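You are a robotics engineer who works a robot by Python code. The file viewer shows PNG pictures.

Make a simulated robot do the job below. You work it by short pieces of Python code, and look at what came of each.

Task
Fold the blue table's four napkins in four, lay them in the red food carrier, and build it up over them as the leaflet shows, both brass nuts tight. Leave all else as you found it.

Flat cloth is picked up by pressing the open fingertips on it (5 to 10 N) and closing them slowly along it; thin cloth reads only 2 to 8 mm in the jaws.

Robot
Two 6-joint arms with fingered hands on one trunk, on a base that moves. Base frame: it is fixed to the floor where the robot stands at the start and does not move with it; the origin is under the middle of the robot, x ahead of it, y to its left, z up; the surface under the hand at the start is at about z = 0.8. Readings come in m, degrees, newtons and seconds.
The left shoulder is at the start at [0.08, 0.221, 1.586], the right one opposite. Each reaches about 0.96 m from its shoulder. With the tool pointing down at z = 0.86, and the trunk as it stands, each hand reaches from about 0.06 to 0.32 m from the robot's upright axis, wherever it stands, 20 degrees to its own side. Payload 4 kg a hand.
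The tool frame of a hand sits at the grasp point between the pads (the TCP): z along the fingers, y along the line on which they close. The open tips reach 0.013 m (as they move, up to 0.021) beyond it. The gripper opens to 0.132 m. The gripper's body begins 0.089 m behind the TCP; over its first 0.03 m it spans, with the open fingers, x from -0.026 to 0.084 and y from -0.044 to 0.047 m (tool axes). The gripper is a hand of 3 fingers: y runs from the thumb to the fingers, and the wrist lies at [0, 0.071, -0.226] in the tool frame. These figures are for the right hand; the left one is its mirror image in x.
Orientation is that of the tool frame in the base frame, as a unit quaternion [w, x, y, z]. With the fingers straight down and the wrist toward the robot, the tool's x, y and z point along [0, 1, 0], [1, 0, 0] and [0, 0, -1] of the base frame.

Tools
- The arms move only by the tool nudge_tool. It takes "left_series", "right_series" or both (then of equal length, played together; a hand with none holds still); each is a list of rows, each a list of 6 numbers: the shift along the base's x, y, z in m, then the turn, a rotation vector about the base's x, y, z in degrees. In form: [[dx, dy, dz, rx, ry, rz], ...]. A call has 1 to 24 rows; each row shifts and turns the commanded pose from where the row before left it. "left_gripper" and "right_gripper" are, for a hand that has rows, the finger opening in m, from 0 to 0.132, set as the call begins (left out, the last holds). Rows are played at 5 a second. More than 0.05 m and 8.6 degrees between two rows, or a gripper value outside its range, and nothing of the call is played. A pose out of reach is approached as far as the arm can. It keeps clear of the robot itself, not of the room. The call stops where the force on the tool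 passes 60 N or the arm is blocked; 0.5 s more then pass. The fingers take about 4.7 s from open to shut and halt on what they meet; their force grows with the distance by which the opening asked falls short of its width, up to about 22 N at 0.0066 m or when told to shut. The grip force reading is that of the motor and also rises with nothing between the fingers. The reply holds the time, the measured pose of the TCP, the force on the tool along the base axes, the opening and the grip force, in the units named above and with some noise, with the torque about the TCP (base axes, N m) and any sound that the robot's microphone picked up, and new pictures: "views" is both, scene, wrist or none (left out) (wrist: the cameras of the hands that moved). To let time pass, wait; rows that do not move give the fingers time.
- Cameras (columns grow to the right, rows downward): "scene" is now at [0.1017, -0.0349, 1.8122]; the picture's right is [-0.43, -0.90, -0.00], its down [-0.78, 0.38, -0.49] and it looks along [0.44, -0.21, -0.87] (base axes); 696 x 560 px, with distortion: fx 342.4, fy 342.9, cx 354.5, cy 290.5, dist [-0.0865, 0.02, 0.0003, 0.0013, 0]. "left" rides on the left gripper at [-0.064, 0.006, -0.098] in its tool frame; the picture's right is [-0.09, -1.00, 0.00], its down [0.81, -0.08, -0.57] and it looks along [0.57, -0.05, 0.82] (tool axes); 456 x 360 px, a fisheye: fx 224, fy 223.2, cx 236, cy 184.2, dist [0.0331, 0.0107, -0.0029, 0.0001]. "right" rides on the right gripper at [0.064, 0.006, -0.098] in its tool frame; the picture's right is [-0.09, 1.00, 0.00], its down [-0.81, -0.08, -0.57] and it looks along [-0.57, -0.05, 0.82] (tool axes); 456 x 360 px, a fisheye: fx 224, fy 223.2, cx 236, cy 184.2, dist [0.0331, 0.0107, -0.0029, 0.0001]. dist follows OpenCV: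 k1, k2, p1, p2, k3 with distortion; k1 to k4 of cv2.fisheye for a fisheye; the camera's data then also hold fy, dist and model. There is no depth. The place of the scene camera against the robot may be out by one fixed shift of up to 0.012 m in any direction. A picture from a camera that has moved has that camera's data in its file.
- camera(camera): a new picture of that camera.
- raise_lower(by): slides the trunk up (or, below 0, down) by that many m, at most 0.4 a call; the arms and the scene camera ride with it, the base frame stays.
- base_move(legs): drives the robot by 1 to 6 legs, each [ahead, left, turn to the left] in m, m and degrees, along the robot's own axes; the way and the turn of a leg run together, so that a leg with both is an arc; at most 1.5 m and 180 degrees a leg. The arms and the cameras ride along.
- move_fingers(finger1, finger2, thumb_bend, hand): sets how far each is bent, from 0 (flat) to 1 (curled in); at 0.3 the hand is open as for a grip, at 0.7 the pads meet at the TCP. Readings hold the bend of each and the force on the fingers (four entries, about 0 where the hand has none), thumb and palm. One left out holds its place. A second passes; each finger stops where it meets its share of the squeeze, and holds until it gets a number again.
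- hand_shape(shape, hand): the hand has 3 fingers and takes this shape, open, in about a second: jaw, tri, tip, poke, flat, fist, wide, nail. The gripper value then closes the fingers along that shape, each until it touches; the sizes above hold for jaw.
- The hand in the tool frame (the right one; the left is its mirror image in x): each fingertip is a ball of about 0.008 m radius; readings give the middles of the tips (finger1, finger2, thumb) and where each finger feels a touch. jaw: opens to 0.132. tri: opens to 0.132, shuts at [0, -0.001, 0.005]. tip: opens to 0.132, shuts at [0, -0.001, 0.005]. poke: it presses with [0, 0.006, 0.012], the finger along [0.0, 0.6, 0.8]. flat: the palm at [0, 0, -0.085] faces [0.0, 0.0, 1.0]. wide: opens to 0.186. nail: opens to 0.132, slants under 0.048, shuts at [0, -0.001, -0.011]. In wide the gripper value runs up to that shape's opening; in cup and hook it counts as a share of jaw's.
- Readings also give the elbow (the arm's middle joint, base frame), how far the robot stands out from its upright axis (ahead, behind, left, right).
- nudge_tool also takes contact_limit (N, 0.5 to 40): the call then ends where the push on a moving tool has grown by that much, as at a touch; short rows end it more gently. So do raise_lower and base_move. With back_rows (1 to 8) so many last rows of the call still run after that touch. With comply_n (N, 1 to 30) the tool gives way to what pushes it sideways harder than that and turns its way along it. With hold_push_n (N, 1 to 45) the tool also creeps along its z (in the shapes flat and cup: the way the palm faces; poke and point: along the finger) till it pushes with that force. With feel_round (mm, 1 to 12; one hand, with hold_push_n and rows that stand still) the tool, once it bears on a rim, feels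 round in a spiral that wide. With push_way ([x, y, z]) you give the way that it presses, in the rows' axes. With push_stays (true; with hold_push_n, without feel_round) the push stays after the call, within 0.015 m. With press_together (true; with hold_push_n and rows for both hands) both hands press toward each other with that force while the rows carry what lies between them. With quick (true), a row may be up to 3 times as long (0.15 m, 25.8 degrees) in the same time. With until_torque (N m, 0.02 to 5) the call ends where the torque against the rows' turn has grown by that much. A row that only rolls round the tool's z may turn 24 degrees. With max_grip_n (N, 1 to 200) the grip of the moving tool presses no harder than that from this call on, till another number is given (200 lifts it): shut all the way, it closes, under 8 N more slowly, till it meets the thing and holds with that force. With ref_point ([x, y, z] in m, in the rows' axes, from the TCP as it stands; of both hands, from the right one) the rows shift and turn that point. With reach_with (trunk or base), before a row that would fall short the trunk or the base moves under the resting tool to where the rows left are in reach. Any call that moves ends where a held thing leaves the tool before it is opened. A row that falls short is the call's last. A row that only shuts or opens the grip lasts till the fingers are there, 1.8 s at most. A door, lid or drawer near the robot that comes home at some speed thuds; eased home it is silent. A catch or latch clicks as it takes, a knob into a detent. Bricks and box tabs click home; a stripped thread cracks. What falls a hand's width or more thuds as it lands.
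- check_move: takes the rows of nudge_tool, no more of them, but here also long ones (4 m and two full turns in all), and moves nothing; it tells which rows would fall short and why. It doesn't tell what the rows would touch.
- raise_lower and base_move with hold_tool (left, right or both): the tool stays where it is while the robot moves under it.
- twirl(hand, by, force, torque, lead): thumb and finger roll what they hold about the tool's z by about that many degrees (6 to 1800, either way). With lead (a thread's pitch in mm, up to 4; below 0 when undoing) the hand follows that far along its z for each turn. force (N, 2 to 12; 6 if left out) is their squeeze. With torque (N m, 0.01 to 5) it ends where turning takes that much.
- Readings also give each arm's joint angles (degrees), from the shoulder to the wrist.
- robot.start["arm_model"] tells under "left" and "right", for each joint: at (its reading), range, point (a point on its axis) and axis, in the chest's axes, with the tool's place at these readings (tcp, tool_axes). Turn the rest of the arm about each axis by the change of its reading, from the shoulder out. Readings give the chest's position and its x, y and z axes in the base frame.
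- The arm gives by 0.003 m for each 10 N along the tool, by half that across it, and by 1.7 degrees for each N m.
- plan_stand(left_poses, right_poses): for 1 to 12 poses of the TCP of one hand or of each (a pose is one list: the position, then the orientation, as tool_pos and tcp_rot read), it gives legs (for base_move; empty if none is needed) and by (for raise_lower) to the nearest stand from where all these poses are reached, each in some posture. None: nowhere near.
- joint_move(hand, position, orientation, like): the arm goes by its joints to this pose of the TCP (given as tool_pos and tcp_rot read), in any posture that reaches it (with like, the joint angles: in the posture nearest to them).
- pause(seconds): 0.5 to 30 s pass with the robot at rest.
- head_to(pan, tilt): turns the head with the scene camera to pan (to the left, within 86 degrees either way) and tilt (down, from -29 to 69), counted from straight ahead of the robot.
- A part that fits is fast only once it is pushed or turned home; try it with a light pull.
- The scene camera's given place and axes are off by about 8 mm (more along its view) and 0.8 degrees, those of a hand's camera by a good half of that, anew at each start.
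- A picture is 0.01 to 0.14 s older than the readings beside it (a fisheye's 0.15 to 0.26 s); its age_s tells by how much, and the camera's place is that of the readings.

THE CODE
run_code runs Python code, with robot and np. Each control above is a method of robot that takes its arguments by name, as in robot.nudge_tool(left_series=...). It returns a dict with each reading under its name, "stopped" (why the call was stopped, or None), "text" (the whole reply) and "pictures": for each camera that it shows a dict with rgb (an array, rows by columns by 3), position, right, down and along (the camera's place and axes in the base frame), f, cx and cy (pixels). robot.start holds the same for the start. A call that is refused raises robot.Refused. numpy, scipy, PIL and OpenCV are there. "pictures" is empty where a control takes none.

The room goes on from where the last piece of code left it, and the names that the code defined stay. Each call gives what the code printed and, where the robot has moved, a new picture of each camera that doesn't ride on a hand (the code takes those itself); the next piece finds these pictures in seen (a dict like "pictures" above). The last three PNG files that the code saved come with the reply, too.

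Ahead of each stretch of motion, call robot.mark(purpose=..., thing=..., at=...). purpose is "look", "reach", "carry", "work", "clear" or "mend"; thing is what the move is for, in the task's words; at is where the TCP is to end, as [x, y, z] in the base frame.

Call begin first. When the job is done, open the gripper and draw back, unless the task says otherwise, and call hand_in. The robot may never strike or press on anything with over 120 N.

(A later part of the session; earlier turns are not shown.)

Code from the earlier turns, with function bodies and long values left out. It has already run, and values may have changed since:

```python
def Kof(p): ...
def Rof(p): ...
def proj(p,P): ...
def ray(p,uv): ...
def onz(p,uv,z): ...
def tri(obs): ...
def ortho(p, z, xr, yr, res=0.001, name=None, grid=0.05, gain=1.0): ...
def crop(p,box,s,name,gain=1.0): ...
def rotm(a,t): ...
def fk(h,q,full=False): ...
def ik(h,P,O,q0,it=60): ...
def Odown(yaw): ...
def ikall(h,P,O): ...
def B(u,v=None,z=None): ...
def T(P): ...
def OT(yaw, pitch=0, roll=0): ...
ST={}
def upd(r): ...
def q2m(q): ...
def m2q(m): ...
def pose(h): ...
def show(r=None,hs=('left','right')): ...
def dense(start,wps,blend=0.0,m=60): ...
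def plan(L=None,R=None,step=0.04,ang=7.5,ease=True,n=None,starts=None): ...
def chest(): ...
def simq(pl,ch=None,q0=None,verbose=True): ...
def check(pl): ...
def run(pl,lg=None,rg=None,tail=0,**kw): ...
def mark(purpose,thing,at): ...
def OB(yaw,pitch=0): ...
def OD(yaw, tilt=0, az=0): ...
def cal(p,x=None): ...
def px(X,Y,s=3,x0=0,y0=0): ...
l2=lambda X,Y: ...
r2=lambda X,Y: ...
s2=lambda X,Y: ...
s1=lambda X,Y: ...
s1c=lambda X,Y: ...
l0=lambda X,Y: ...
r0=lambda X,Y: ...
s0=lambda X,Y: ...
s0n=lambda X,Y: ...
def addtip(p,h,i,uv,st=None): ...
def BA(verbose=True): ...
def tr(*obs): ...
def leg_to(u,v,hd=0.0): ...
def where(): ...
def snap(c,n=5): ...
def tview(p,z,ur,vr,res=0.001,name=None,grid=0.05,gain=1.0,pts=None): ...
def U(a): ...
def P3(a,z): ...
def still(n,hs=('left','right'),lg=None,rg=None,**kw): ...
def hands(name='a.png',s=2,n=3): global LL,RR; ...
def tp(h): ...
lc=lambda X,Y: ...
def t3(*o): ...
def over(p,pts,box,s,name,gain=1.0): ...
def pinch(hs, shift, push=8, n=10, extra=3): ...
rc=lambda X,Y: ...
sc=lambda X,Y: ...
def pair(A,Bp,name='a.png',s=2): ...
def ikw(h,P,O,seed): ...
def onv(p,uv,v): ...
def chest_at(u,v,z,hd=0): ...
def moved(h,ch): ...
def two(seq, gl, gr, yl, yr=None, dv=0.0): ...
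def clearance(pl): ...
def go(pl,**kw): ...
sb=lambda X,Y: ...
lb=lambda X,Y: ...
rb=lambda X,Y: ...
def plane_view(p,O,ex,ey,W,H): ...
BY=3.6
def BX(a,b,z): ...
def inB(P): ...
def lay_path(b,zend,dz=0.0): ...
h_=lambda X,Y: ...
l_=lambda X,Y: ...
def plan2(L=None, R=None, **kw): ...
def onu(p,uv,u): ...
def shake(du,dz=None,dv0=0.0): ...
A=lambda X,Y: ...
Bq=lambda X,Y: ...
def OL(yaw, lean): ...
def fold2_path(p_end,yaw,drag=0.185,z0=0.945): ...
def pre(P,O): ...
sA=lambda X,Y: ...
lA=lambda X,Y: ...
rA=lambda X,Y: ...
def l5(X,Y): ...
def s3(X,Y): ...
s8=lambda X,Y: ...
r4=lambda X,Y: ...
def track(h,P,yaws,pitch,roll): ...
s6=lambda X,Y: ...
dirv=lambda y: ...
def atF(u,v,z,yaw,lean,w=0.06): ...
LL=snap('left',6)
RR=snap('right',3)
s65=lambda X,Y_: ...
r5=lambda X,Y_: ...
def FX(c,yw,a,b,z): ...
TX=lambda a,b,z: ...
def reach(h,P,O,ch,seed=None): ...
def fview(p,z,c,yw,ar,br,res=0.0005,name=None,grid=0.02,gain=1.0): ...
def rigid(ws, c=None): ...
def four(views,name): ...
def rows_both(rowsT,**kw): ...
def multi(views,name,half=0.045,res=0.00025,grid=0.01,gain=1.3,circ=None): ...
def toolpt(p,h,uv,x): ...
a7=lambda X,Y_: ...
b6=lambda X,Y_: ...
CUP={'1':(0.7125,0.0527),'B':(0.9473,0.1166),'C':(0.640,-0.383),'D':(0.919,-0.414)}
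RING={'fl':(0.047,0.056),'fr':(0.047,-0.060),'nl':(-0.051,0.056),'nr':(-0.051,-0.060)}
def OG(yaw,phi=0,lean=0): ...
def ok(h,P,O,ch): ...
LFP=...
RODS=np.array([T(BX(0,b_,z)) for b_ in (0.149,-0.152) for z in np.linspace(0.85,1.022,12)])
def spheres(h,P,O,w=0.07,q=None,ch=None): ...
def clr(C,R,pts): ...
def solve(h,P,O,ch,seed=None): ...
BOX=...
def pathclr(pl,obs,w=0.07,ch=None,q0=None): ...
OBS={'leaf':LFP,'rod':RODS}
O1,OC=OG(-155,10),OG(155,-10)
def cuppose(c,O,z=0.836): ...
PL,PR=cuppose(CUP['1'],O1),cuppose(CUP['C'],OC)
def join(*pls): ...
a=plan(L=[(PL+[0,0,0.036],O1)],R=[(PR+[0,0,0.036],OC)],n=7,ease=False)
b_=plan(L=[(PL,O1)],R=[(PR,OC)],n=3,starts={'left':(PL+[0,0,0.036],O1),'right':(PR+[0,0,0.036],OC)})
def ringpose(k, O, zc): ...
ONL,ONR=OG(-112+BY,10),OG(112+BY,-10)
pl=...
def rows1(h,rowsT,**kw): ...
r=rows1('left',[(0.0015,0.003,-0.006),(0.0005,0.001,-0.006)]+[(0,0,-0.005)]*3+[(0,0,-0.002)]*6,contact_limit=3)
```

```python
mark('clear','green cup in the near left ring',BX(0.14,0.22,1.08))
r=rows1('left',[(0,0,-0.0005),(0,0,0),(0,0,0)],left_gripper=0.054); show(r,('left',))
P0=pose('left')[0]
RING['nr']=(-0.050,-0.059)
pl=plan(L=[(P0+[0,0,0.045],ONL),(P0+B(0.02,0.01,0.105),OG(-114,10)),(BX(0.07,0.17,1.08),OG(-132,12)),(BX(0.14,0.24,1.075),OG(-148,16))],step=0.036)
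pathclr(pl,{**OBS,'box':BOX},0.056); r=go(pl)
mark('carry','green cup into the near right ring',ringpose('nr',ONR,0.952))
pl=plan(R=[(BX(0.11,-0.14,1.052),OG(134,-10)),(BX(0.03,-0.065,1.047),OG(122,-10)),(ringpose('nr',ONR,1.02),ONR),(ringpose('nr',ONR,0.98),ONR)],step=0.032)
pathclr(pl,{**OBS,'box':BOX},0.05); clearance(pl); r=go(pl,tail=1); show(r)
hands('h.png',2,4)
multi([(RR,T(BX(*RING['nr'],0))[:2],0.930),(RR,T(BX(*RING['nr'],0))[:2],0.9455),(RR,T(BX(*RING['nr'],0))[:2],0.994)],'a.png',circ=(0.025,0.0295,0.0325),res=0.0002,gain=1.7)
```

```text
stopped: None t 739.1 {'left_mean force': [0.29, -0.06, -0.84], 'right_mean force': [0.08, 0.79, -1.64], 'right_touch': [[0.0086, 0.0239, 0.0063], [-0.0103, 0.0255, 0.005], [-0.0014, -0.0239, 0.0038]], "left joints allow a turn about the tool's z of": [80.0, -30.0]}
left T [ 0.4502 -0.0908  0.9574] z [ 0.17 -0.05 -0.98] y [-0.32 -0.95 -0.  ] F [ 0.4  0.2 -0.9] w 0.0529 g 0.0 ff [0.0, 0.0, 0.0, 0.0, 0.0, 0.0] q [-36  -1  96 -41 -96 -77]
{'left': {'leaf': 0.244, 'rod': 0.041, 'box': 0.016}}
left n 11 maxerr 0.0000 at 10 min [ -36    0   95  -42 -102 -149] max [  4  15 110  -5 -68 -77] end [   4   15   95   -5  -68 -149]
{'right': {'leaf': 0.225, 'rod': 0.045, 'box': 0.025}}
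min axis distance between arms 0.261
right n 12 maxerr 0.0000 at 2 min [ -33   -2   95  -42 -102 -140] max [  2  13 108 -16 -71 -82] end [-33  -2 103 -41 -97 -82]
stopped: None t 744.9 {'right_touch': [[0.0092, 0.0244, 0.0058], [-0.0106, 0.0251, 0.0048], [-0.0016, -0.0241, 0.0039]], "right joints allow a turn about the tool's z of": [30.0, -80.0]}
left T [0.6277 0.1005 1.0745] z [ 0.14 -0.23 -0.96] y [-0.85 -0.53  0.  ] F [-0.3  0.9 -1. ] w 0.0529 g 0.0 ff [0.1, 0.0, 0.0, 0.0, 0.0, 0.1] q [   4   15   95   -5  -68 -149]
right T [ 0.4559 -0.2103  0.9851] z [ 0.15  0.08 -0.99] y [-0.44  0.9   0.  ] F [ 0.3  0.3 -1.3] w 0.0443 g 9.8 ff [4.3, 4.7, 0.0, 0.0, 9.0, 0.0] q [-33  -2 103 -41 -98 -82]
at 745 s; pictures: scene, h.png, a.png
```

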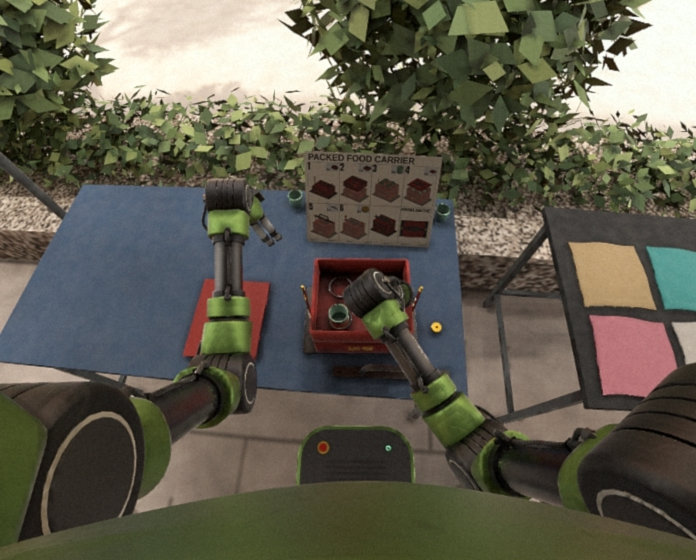

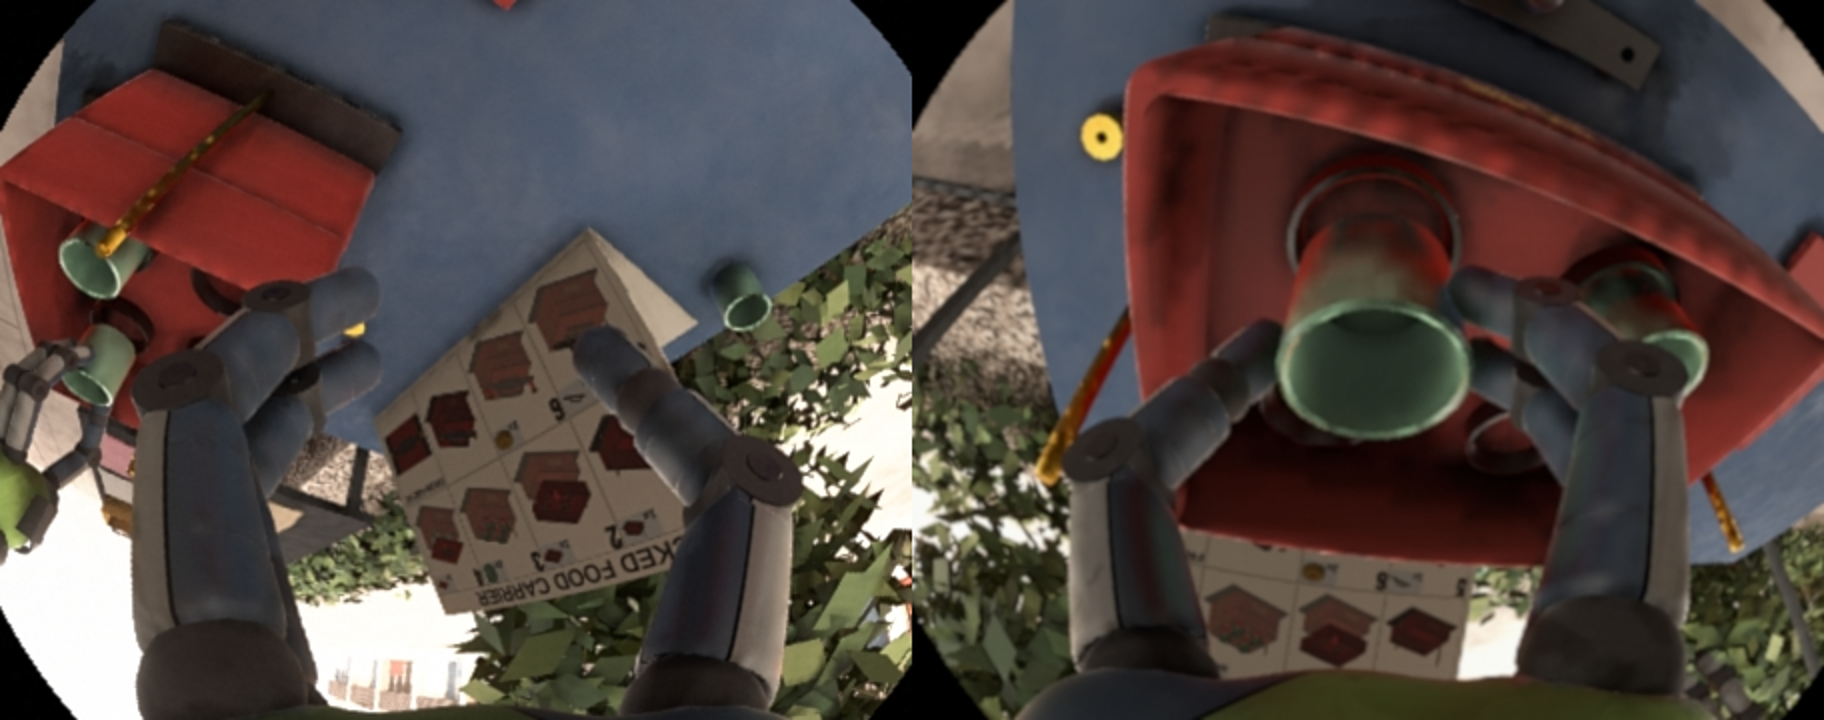

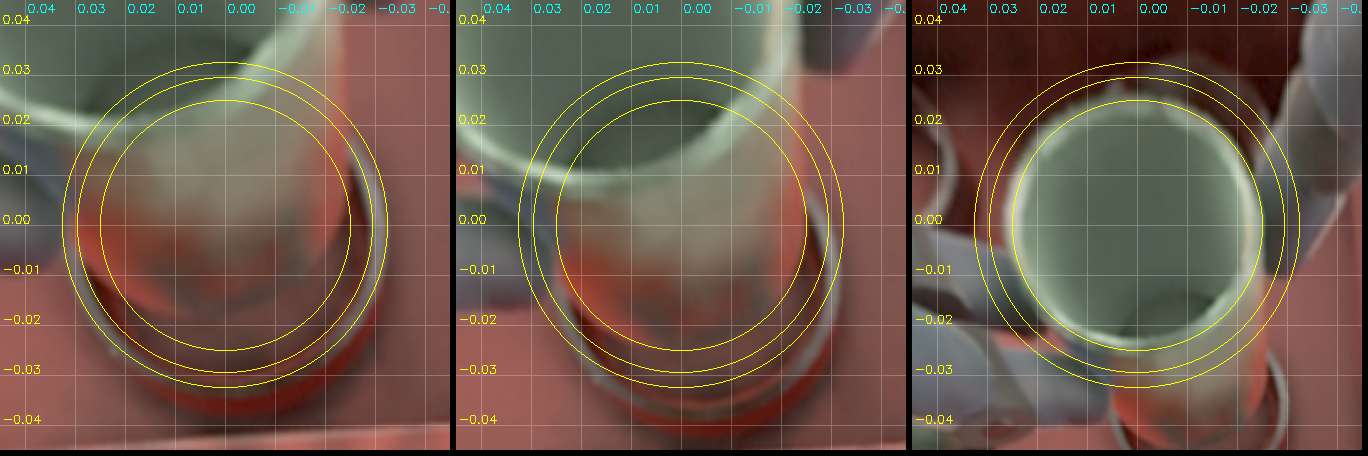

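```python
r=rows1('right',[(-0.0015,-0.0015,-0.006),(0,0,-0.006)]+[(0,0,-0.005)]*2+[(0,0,-0.002)]*6,contact_limit=3); show(r,('right',))
R1=snap('right',2); assert tp('right')[2]<0.9605
mark('clear','green cup in the near right ring',BX(0.10,-0.27,1.09))
r=rows1('right',[(0,0,-0.0005),(0,0,0),(0,0,0)],right_gripper=0.054); show(r,('right',))
P0=pose('right')[0]
pl=plan(R=[(P0+[0,0,0.045],ONR),(P0+B(0.02,-0.01,0.105),OG(118,-10)),(BX(0.07,-0.18,1.085),OG(136,-13)),(BX(0.17,-0.33,1.095),OG(150,-18))],step=0.038)
pathclr(pl,{**OBS,'box':BOX},0.056); r=go(pl); show(r)
S=snap('scene',4); crop(S,(280,230,460,400),5.5,'s.png',gain=1.4); pair(R1,snap('right',2),'h.png')
```

```text
stopped: stopped in row 9 (right hand): the force on the tool changed by as much as was asked; the commanded pose now lies on the row's line, as far along as the tool got t 747.3 {'right_touch': [[0.0102, 0.0242, 0.0047], [-0.0104, 0.0253, 0.0044], [-0.0005, -0.0242, 0.004]], "right joints allow a turn about the tool's z of": [40.0, -80.0], 'stopped in row 9 (right hand)': "the force on the tool changed by as much as was asked; the commanded pose now lies on the row's line, as far along as the tool got"}
right T [ 0.4551 -0.2116  0.9587] z [ 0.16  0.08 -0.98] y [-0.44  0.9  -0.  ] F [-0.3  0.8 -1. ] w 0.0443 g 9.9 ff [4.6, 4.7, 0.1, 0.0, 9.5, 0.0] q [-33  -3  99 -41 -94 -79]
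stopped: None t 748.6 {'left_mean force': [-0.22, 0.88, -0.89], 'right_mean force': [-0.33, 0.94, -0.69], "right joints allow a turn about the tool's z of": [40.0, -80.0]}
right T [ 0.455  -0.2119  0.9582] z [ 0.16  0.08 -0.98] y [-0.44  0.9  -0.  ] F [-0.6  0.8 -0.6] w 0.0535 g 0.0 ff [0.0, 0.1, 0.1, 0.0, 0.0, 0.0] q [-33  -3  99 -41 -94 -79]
{'right': {'leaf': 0.226, 'rod': 0.044, 'box': 0.019}}
right n 13 maxerr 0.0000 at 7 min [ -33   -3   88  -42 -102 -156] max [ 16  22 113   2 -67 -79] end [  16   22   88    2  -67 -156]
stopped: None t 752.6 {"right joints allow a turn about the tool's z of": [100.0, -10.0]}
left T [0.6275 0.1001 1.0747] z [ 0.14 -0.23 -0.96] y [-0.85 -0.53  0.  ] F [-0.5  0.5 -0.9] w 0.0529 g 0.1 ff [0.1, 0.0, 0.1, 0.0, 0.0, 0.1] q [   4   15   96   -5  -68 -149]
right T [ 0.6929 -0.4656  1.0941] z [ 0.15  0.26 -0.95] y [-0.86  0.5   0.  ] F [-0.2  0.4 -0.6] w 0.0537 g 0.1 ff [0.0, 0.0, 0.1, 0.0, 0.0, 0.0] q [  16   22   88    1  -67 -155]
at 753 s; pictures: scene, s.png, h.png
```

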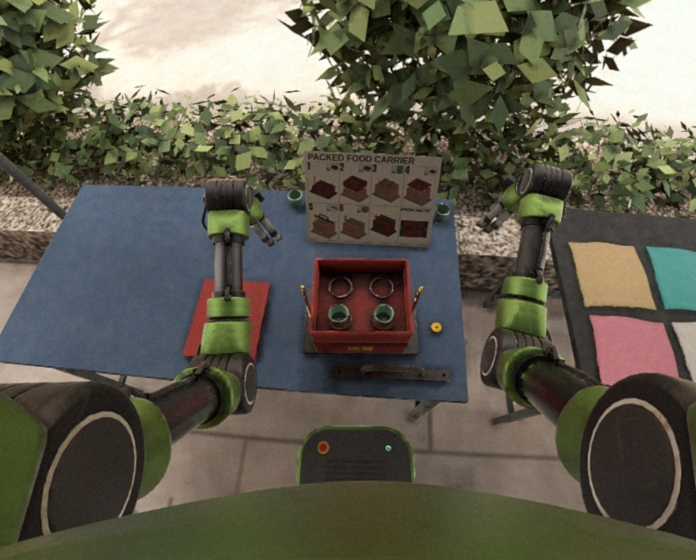

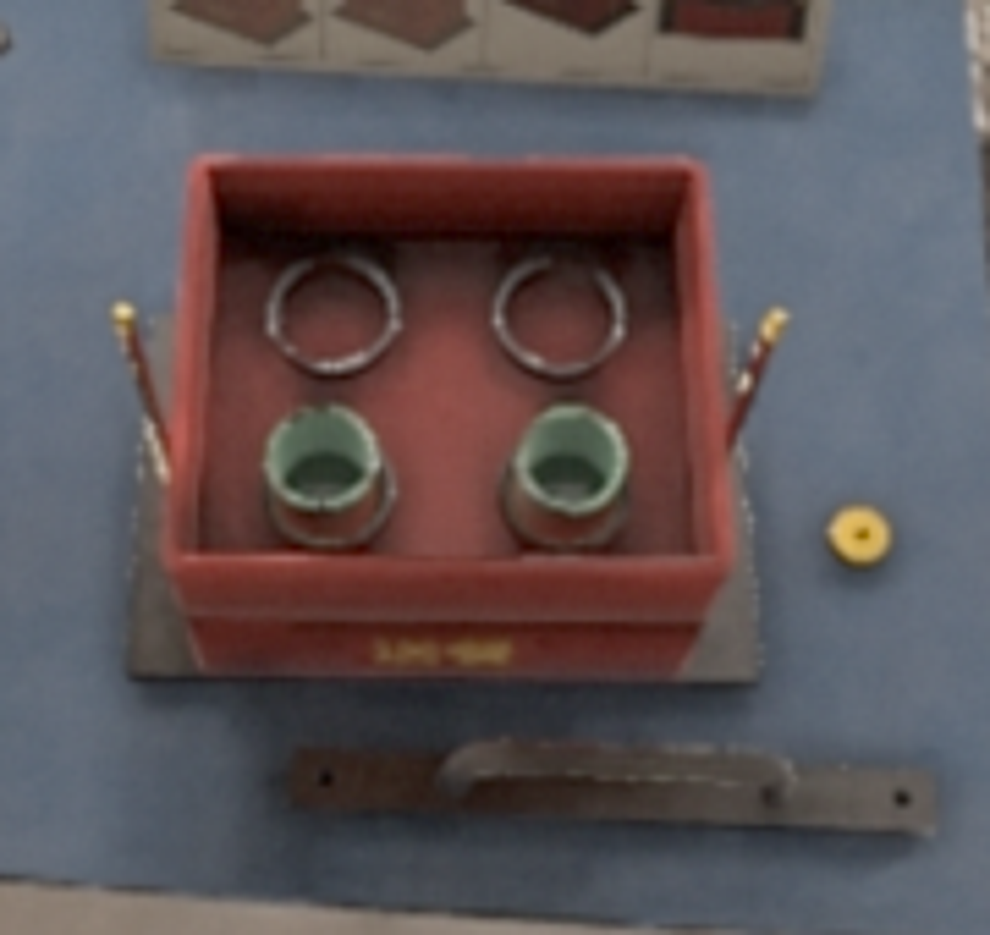

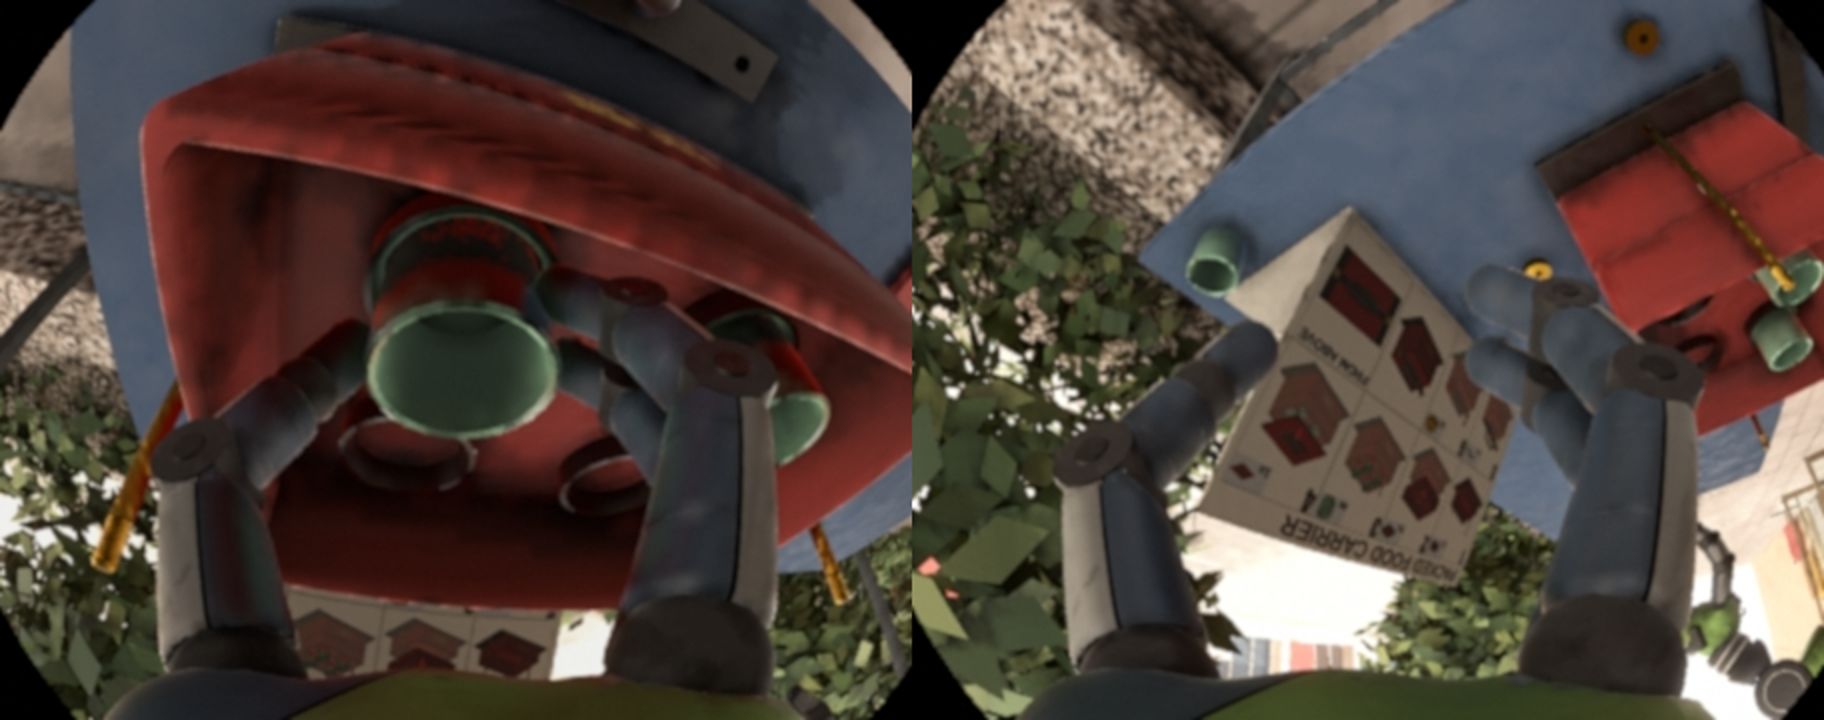

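```python
side=[(1-s)*((1-t)*np.array([0.787,v_,0.802])+t*np.array([0.975,v_,0.802]))+s*np.array([0.938,v_,1.06]) for v_ in (0.056,-0.363) for s in np.linspace(0,1,26) for t in np.linspace(0,1,18)]
LFP=np.vstack([LFP,side]); OBS={'leaf':LFP,'rod':RODS}
mark('reach','green cups behind the leaflet',B(*CUP['D'],0.841))
r=upd(robot.base_move(legs=[leg_to(0.15,-0.09,0)])); show(r); where()
cp,cR=chest(); chL=(cp-[0,0,0.185],cR)
for yw,phi in ((152,18),(156,18),(158,15)):
  for h,k,sg in (('left','B',-1),('right','D',1)):
    O=OG(sg*yw,-sg*phi); P=cuppose(CUP[k],O); o=[]
    for s in (0,0.03,0.07,0.12):
        q,e=solve(h,P-O[:,2]*s,O,chL); C,R=spheres(h,P-O[:,2]*s,O,0.068,q,chL); o.append((round(float(e),3),round(clr(C,R,LFP),3),round(clr(C,R,RODS),3),int(q[6]),int(q[3])))
    print(yw,phi,k,o)
```

```text
stopped: None t 754.7 {}
left T [0.7924 0.1428 1.0737] z [ 0.13 -0.24 -0.96] y [-0.88 -0.48  0.  ] F [ 0.5  1.4 -1. ] w 0.0529 g 0.0 ff [0.0, 0.0, 0.0, 0.1, 0.1, 0.0] q [   4   15   96   -5  -68 -149]
right T [ 0.8231 -0.4259  1.0936] z [ 0.17  0.26 -0.95] y [-0.83  0.56  0.  ] F [-0.4  0.1 -1.3] w 0.0537 g 0.1 ff [0.1, 0.1, 0.1, 0.0, 0.1, 0.1] q [  16   22   88    1  -67 -155]
base [ 0.1502 -0.0882] hd 0.0 chest z 1.5597
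152 18 B [(0.0, 0.021, 0.122, -143, 42), (0.0, 0.029, 0.125, -145, 51), (0.0, 0.04, 0.132, -147, 60), (0.0, 0.053, 0.145, -149, 68)]
152 18 D [(0.0, 0.011, 0.061, -160, 48), (0.0, 0.019, 0.065, -161, 55), (0.0, 0.03, 0.073, -161, 63), (0.0, 0.046, 0.089, -162, 70)]
156 18 B [(0.0, 0.024, 0.126, -149, 41), (0.0, 0.032, 0.129, -151, 50), (0.0, 0.044, 0.137, -152, 58), (0.0, 0.057, 0.151, -154, 66)]
156 18 D [(0.0, 0.015, 0.067, -167, 47), (0.0, 0.023, 0.071, -167, 54), (0.0, 0.034, 0.08, -167, 61), (0.0, 0.05, 0.097, -167, 67)]
158 15 B [(0.0, 0.025, 0.127, -151, 39), (0.0, 0.032, 0.13, -153, 48), (0.0, 0.041, 0.138, -154, 56), (0.0, 0.053, 0.151, -156, 64)]
158 15 D [(0.0, 0.015, 0.069, -168, 46), (0.0, 0.022, 0.072, -168, 53), (0.0, 0.032, 0.081, -168, 60), (0.0, 0.046, 0.098, -168, 66)]
at 755 s; pictures: scene
```

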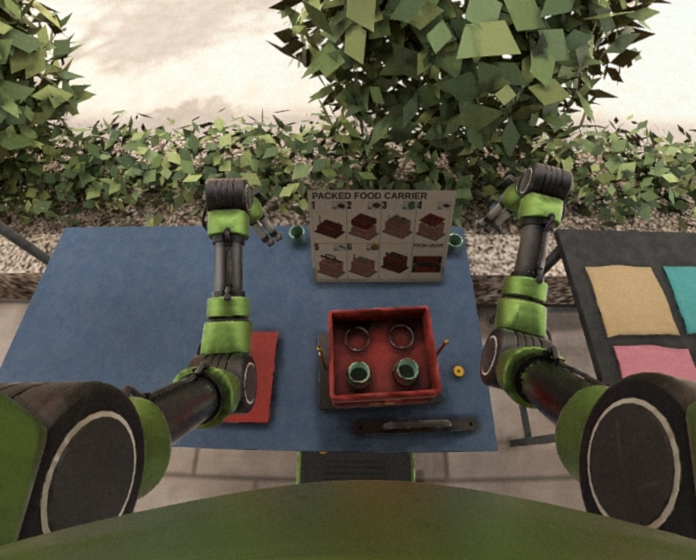

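```python
OB_,OD=OG(-162,18),OG(156,-18)
aB=cuppose(CUP['B'],OB_)-OB_[:,2]*0.075+B(0,0.005,0); aD=cuppose(CUP['D'],OD)-OD[:,2]*0.075+B(0,-0.012,0)
up=np.array([0,0,0.185])
pl=plan(L=[(aB+up,OB_)],R=[(B(0.86,-0.455,1.096),OG(152,-18)),(aD+up,OD)][1:],step=0.035)
pathclr(pl,OBS,0.066); r=go(pl,lg=0.066,rg=0.066)
for dz in np.linspace(0,0.185,8):
    print([round(clr(*spheres(h,pose(h)[0]-[0,0,dz],pose(h)[1],0.066),LFP),3) for h in('left','right')],end=' ')
r=upd(robot.raise_lower(by=-0.185)); show(r); where()
hands('h.png',2,5); LK3,RK3=LL,RR
multi([(LL,CUP['B'],0.85),(RR,CUP['D'],0.85)],'a.png',circ=(0.0255,),half=0.04,res=0.0002)
```

```text
{'left': {'leaf': 0.071, 'rod': 0.17}, 'right': {'leaf': 0.083, 'rod': 0.154}}
left n 6 maxerr 0.0000 at 5 min [   3   15   57   -5  -68 -162] max [   5   41   95    6  -55 -149] end [   5   41   57    6  -55 -162]
right n 6 maxerr 0.0002 at 1 min [  16   22   61    1  -67 -168] max [  17   39   88   11  -58 -155] end [  17   39   61   11  -58 -168]
[0.072, 0.086] [0.063, 0.076] [0.058, 0.067] [0.055, 0.059] [0.055, 0.054] [0.055, 0.051] [0.055, 0.05] [0.055, 0.049] stopped: None t 759.1 {}
left T [0.9386 0.1444 0.914 ] z [ 0.1  -0.29 -0.95] y [-0.95 -0.31 -0.  ] F [ 0.6  1.3 -0.3] w 0.0651 g 0.0 ff [0.0, 0.0, 0.0, 0.0, 0.1, 0.0] q [   5   41   58    6  -55 -162]
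right T [ 0.9073 -0.4489  0.9135] z [ 0.13  0.28 -0.95] y [-0.91  0.41  0.  ] F [ 0.3  0.9 -1.2] w 0.0651 g 0.0 ff [0.0, 0.0, 0.0, 0.0, 0.1, 0.1] q [  17   39   62   11  -58 -168]
base [ 0.1503 -0.0882] hd 0.0 chest z 1.3753
at 759 s; pictures: scene, h.png, a.png
```

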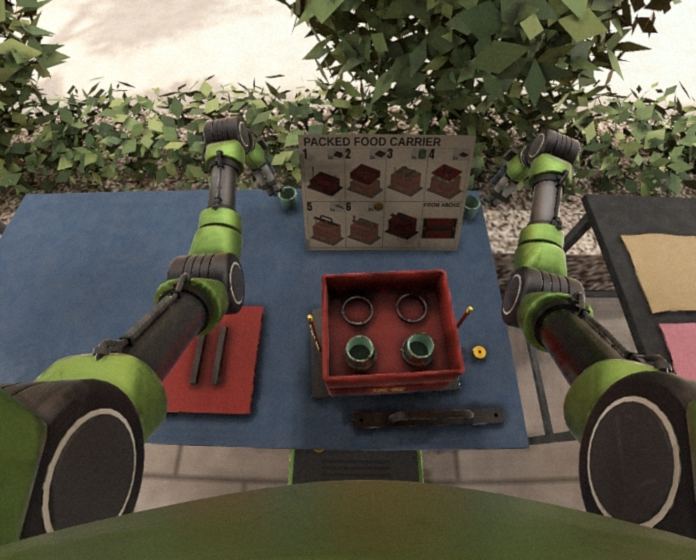

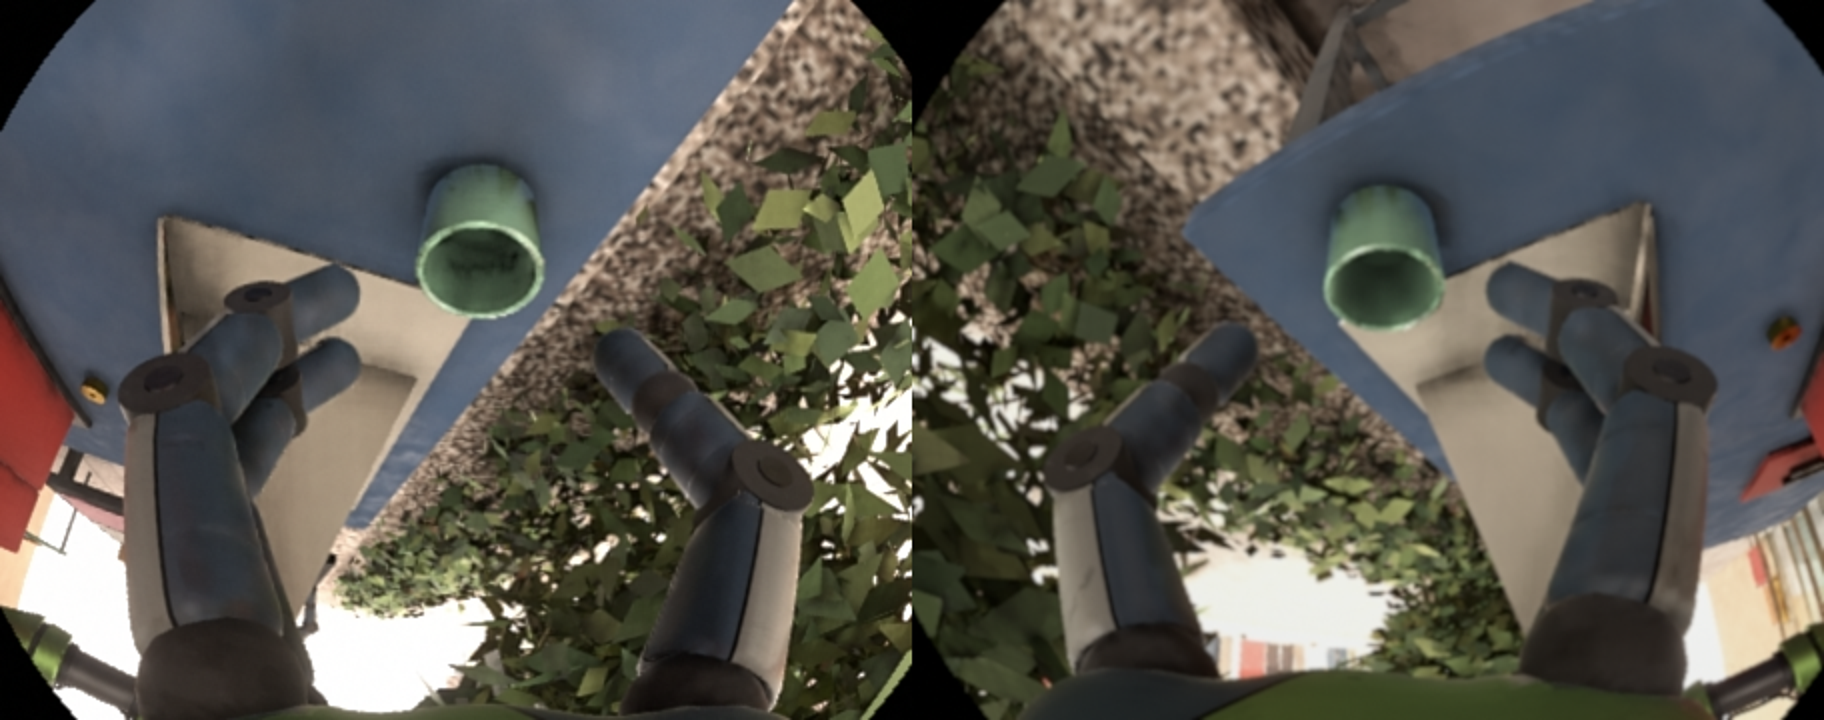

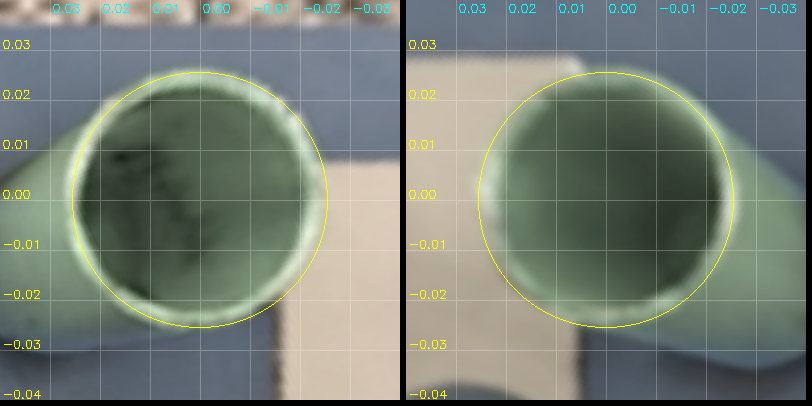

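```python
import inspect
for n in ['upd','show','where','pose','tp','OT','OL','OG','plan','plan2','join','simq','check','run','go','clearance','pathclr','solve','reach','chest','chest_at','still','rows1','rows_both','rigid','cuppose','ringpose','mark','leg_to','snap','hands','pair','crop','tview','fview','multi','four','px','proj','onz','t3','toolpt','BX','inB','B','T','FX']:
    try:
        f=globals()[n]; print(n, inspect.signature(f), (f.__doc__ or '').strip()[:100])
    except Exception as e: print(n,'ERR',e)
print(CUP, RING)
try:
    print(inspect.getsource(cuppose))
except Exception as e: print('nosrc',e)
print(cuppose(CUP['B'],OB_), cuppose(CUP['D'],OD))
where()
hands('h.png')
```

```text
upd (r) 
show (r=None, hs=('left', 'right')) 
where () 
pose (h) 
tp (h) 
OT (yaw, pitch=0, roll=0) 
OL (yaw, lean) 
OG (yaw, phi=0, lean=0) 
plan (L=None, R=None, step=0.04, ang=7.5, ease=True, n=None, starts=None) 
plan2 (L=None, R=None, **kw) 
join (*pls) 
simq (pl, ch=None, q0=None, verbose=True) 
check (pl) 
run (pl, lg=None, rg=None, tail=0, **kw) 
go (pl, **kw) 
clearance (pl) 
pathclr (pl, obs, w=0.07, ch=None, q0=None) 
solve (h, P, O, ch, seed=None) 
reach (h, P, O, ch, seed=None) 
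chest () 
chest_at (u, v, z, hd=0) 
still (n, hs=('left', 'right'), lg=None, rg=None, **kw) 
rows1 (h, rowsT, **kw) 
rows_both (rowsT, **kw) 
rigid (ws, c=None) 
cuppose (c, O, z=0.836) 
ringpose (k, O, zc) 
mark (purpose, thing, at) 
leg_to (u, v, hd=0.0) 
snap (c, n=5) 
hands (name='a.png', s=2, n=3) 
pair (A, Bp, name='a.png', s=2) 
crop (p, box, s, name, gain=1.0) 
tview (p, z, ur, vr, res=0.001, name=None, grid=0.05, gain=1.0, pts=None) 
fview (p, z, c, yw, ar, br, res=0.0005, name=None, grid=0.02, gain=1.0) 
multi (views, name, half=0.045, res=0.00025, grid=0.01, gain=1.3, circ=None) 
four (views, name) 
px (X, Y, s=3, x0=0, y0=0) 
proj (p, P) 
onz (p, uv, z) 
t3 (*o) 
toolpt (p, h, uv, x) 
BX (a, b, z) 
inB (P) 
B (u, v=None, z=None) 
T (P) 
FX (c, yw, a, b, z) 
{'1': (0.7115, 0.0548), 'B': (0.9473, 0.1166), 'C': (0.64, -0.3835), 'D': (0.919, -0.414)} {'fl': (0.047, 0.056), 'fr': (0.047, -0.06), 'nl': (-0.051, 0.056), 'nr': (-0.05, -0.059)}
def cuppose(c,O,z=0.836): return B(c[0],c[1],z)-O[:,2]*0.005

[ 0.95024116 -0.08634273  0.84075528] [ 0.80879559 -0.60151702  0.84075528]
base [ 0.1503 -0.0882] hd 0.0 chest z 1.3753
at 759 s; pictures: h.png
```

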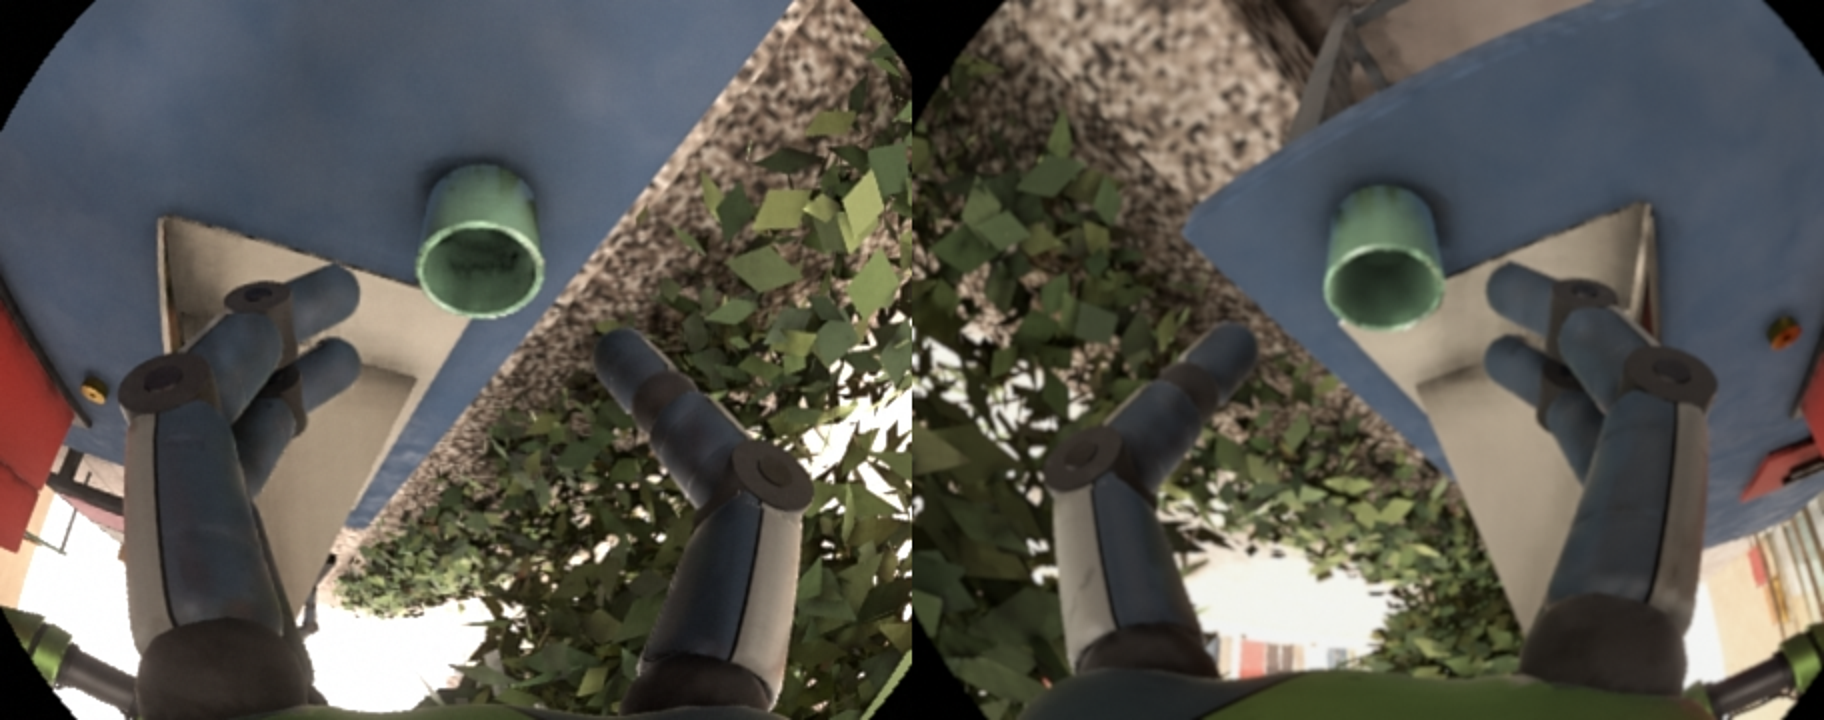

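```python
print(OBS.keys(), {k:np.shape(v) for k,v in OBS.items()}, np.shape(BOX))
```

```text
dict_keys(['leaf', 'rod']) {'leaf': (1656, 3), 'rod': (24, 3)} (880, 3)
at 759 s; pictures: none, as the robot has not moved
```

```python
CUP['B']=(0.9473,0.1172)
PB=cuppose(CUP['B'],OB_); PD=cuppose(CUP['D'],OD)
for h,P,O in(('left',PB,OB_),('right',PD,OD)):
    print(h, T(P), 'offset in tool', ((pose(h)[0]-P)@O).round(4))
pl=plan(L=[(PB-OB_[:,2]*0.035,OB_),(PB,OB_)],R=[(PD-OD[:,2]*0.035,OD),(PD,OD)],step=0.014)
simq(pl); check(pl); pathclr(pl,OBS,0.065)
show()
multi([(LL,CUP['B'],0.801),(LL,CUP['B'],0.852),(RR,CUP['D'],0.801),(RR,CUP['D'],0.852)],'m.png',circ=(0.0225,))
```

```text
left [0.94682254 0.11866946 0.84075528] offset in tool [-0.003  -0.0001 -0.078 ]
right [ 0.91837156 -0.41541151  0.84075528] offset in tool [ 0.0109 -0.0035 -0.08  ]
left n 7 maxerr 0.0001 at 1 min [   3   41   37    5  -55 -162] max [   5   45   57    6  -40 -161] end [   3   45   37    5  -40 -161]
right n 7 maxerr 0.0001 at 7 min [  14   39   47   10  -58 -168] max [  17   40   61   11  -44 -167] end [  14   40   47   10  -44 -167]
every row is in reach
left fingertips at the last pose, as now bent (base frame): [[0.909, -0.079, 0.831], [0.91, -0.102, 0.839], [0.992, -0.082, 0.836]]
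right fingertips at the last pose, as now bent (base frame): [[0.77, -0.586, 0.832], [0.783, -0.567, 0.839], [0.843, -0.626, 0.837]]
{'left': {'leaf': 0.03, 'rod': 0.134}, 'right': {'leaf': 0.015, 'rod': 0.068}}
left T [0.9386 0.1444 0.914 ] z [ 0.1  -0.29 -0.95] y [-0.95 -0.31 -0.  ] F [ 0.6  1.3 -0.3] w 0.0651 g 0.0 ff [0.0, 0.0, 0.0, 0.0, 0.1, 0.0] q [   5   41   58    6  -55 -162]
right T [ 0.9073 -0.4489  0.9135] z [ 0.13  0.28 -0.95] y [-0.91  0.41  0.  ] F [ 0.3  0.9 -1.2] w 0.0651 g 0.0 ff [0.0, 0.0, 0.0, 0.0, 0.1, 0.1] q [  17   39   62   11  -58 -168]
at 759 s; pictures: scene, m.png
```

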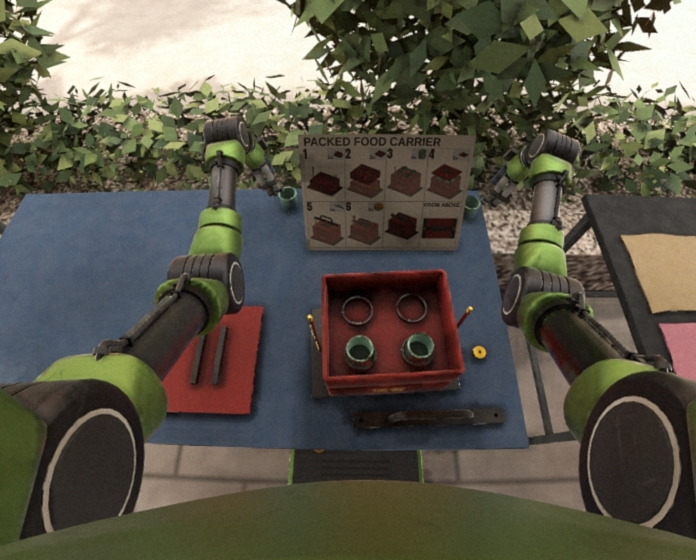

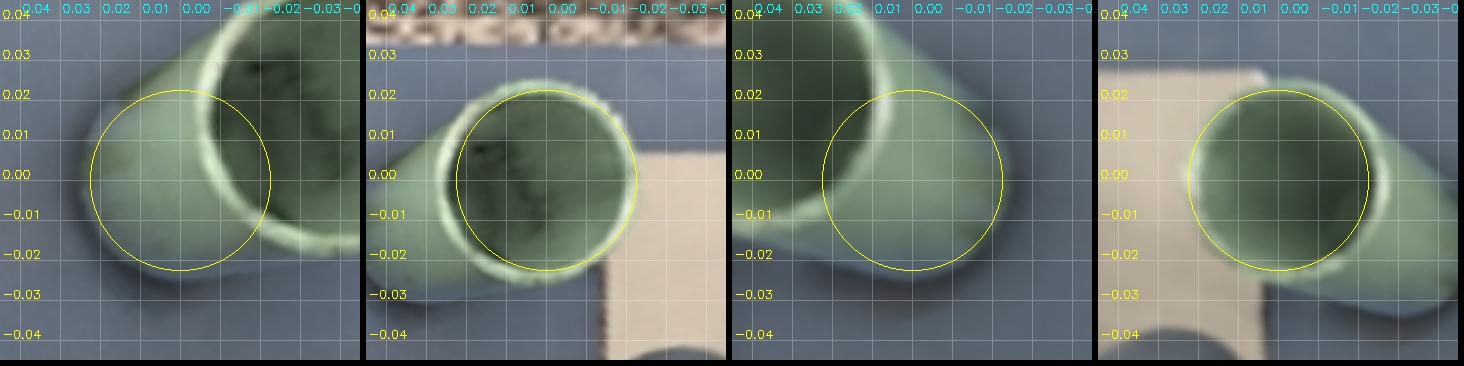

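```python
mark('reach','the two back cups',PB)
r=run(pl); print(r['stopped']); show()
r=still(4,lg=0,rg=0,max_grip_n=10); print(r['stopped']); show()
hands('h.png')
S1=snap('scene',5); crop(S1,(295,125,485,260),6,'s.png',1.2)
```

```text
None
left T [0.9465 0.1187 0.8395] z [ 0.09 -0.29 -0.95] y [-0.95 -0.3   0.  ] F [ 0.2  1.6 -0.2] w 0.0651 g 0.1 ff [0.1, 0.0, 0.0, 0.0, 0.0, 0.1] q [   3   45   38    6  -40 -162]
right T [ 0.9181 -0.4158  0.8405] z [ 0.13  0.28 -0.95] y [-0.91  0.41  0.  ] F [ 0.2  1.  -1.3] w 0.0651 g 0.1 ff [0.0, 0.0, 0.1, 0.0, 0.0, 0.1] q [  14   40   48   10  -45 -167]
None
left T [0.9467 0.1187 0.8392] z [ 0.09 -0.29 -0.95] y [-0.95 -0.3  -0.  ] F [ 0.1  1.9 -0.4] w 0.0448 g 10.4 ff [5.1, 4.8, 0.0, 0.0, 10.1, 0.1] q [   3   45   38    6  -40 -162]
right T [ 0.918  -0.4157  0.84  ] z [ 0.12  0.28 -0.95] y [-0.91  0.41  0.  ] F [ 0.4  1.2 -1.3] w 0.0443 g 9.7 ff [4.2, 5.0, 0.0, 0.0, 9.4, 0.1] q [  14   40   48   10  -45 -167]
at 763 s; pictures: scene, h.png, s.png
```

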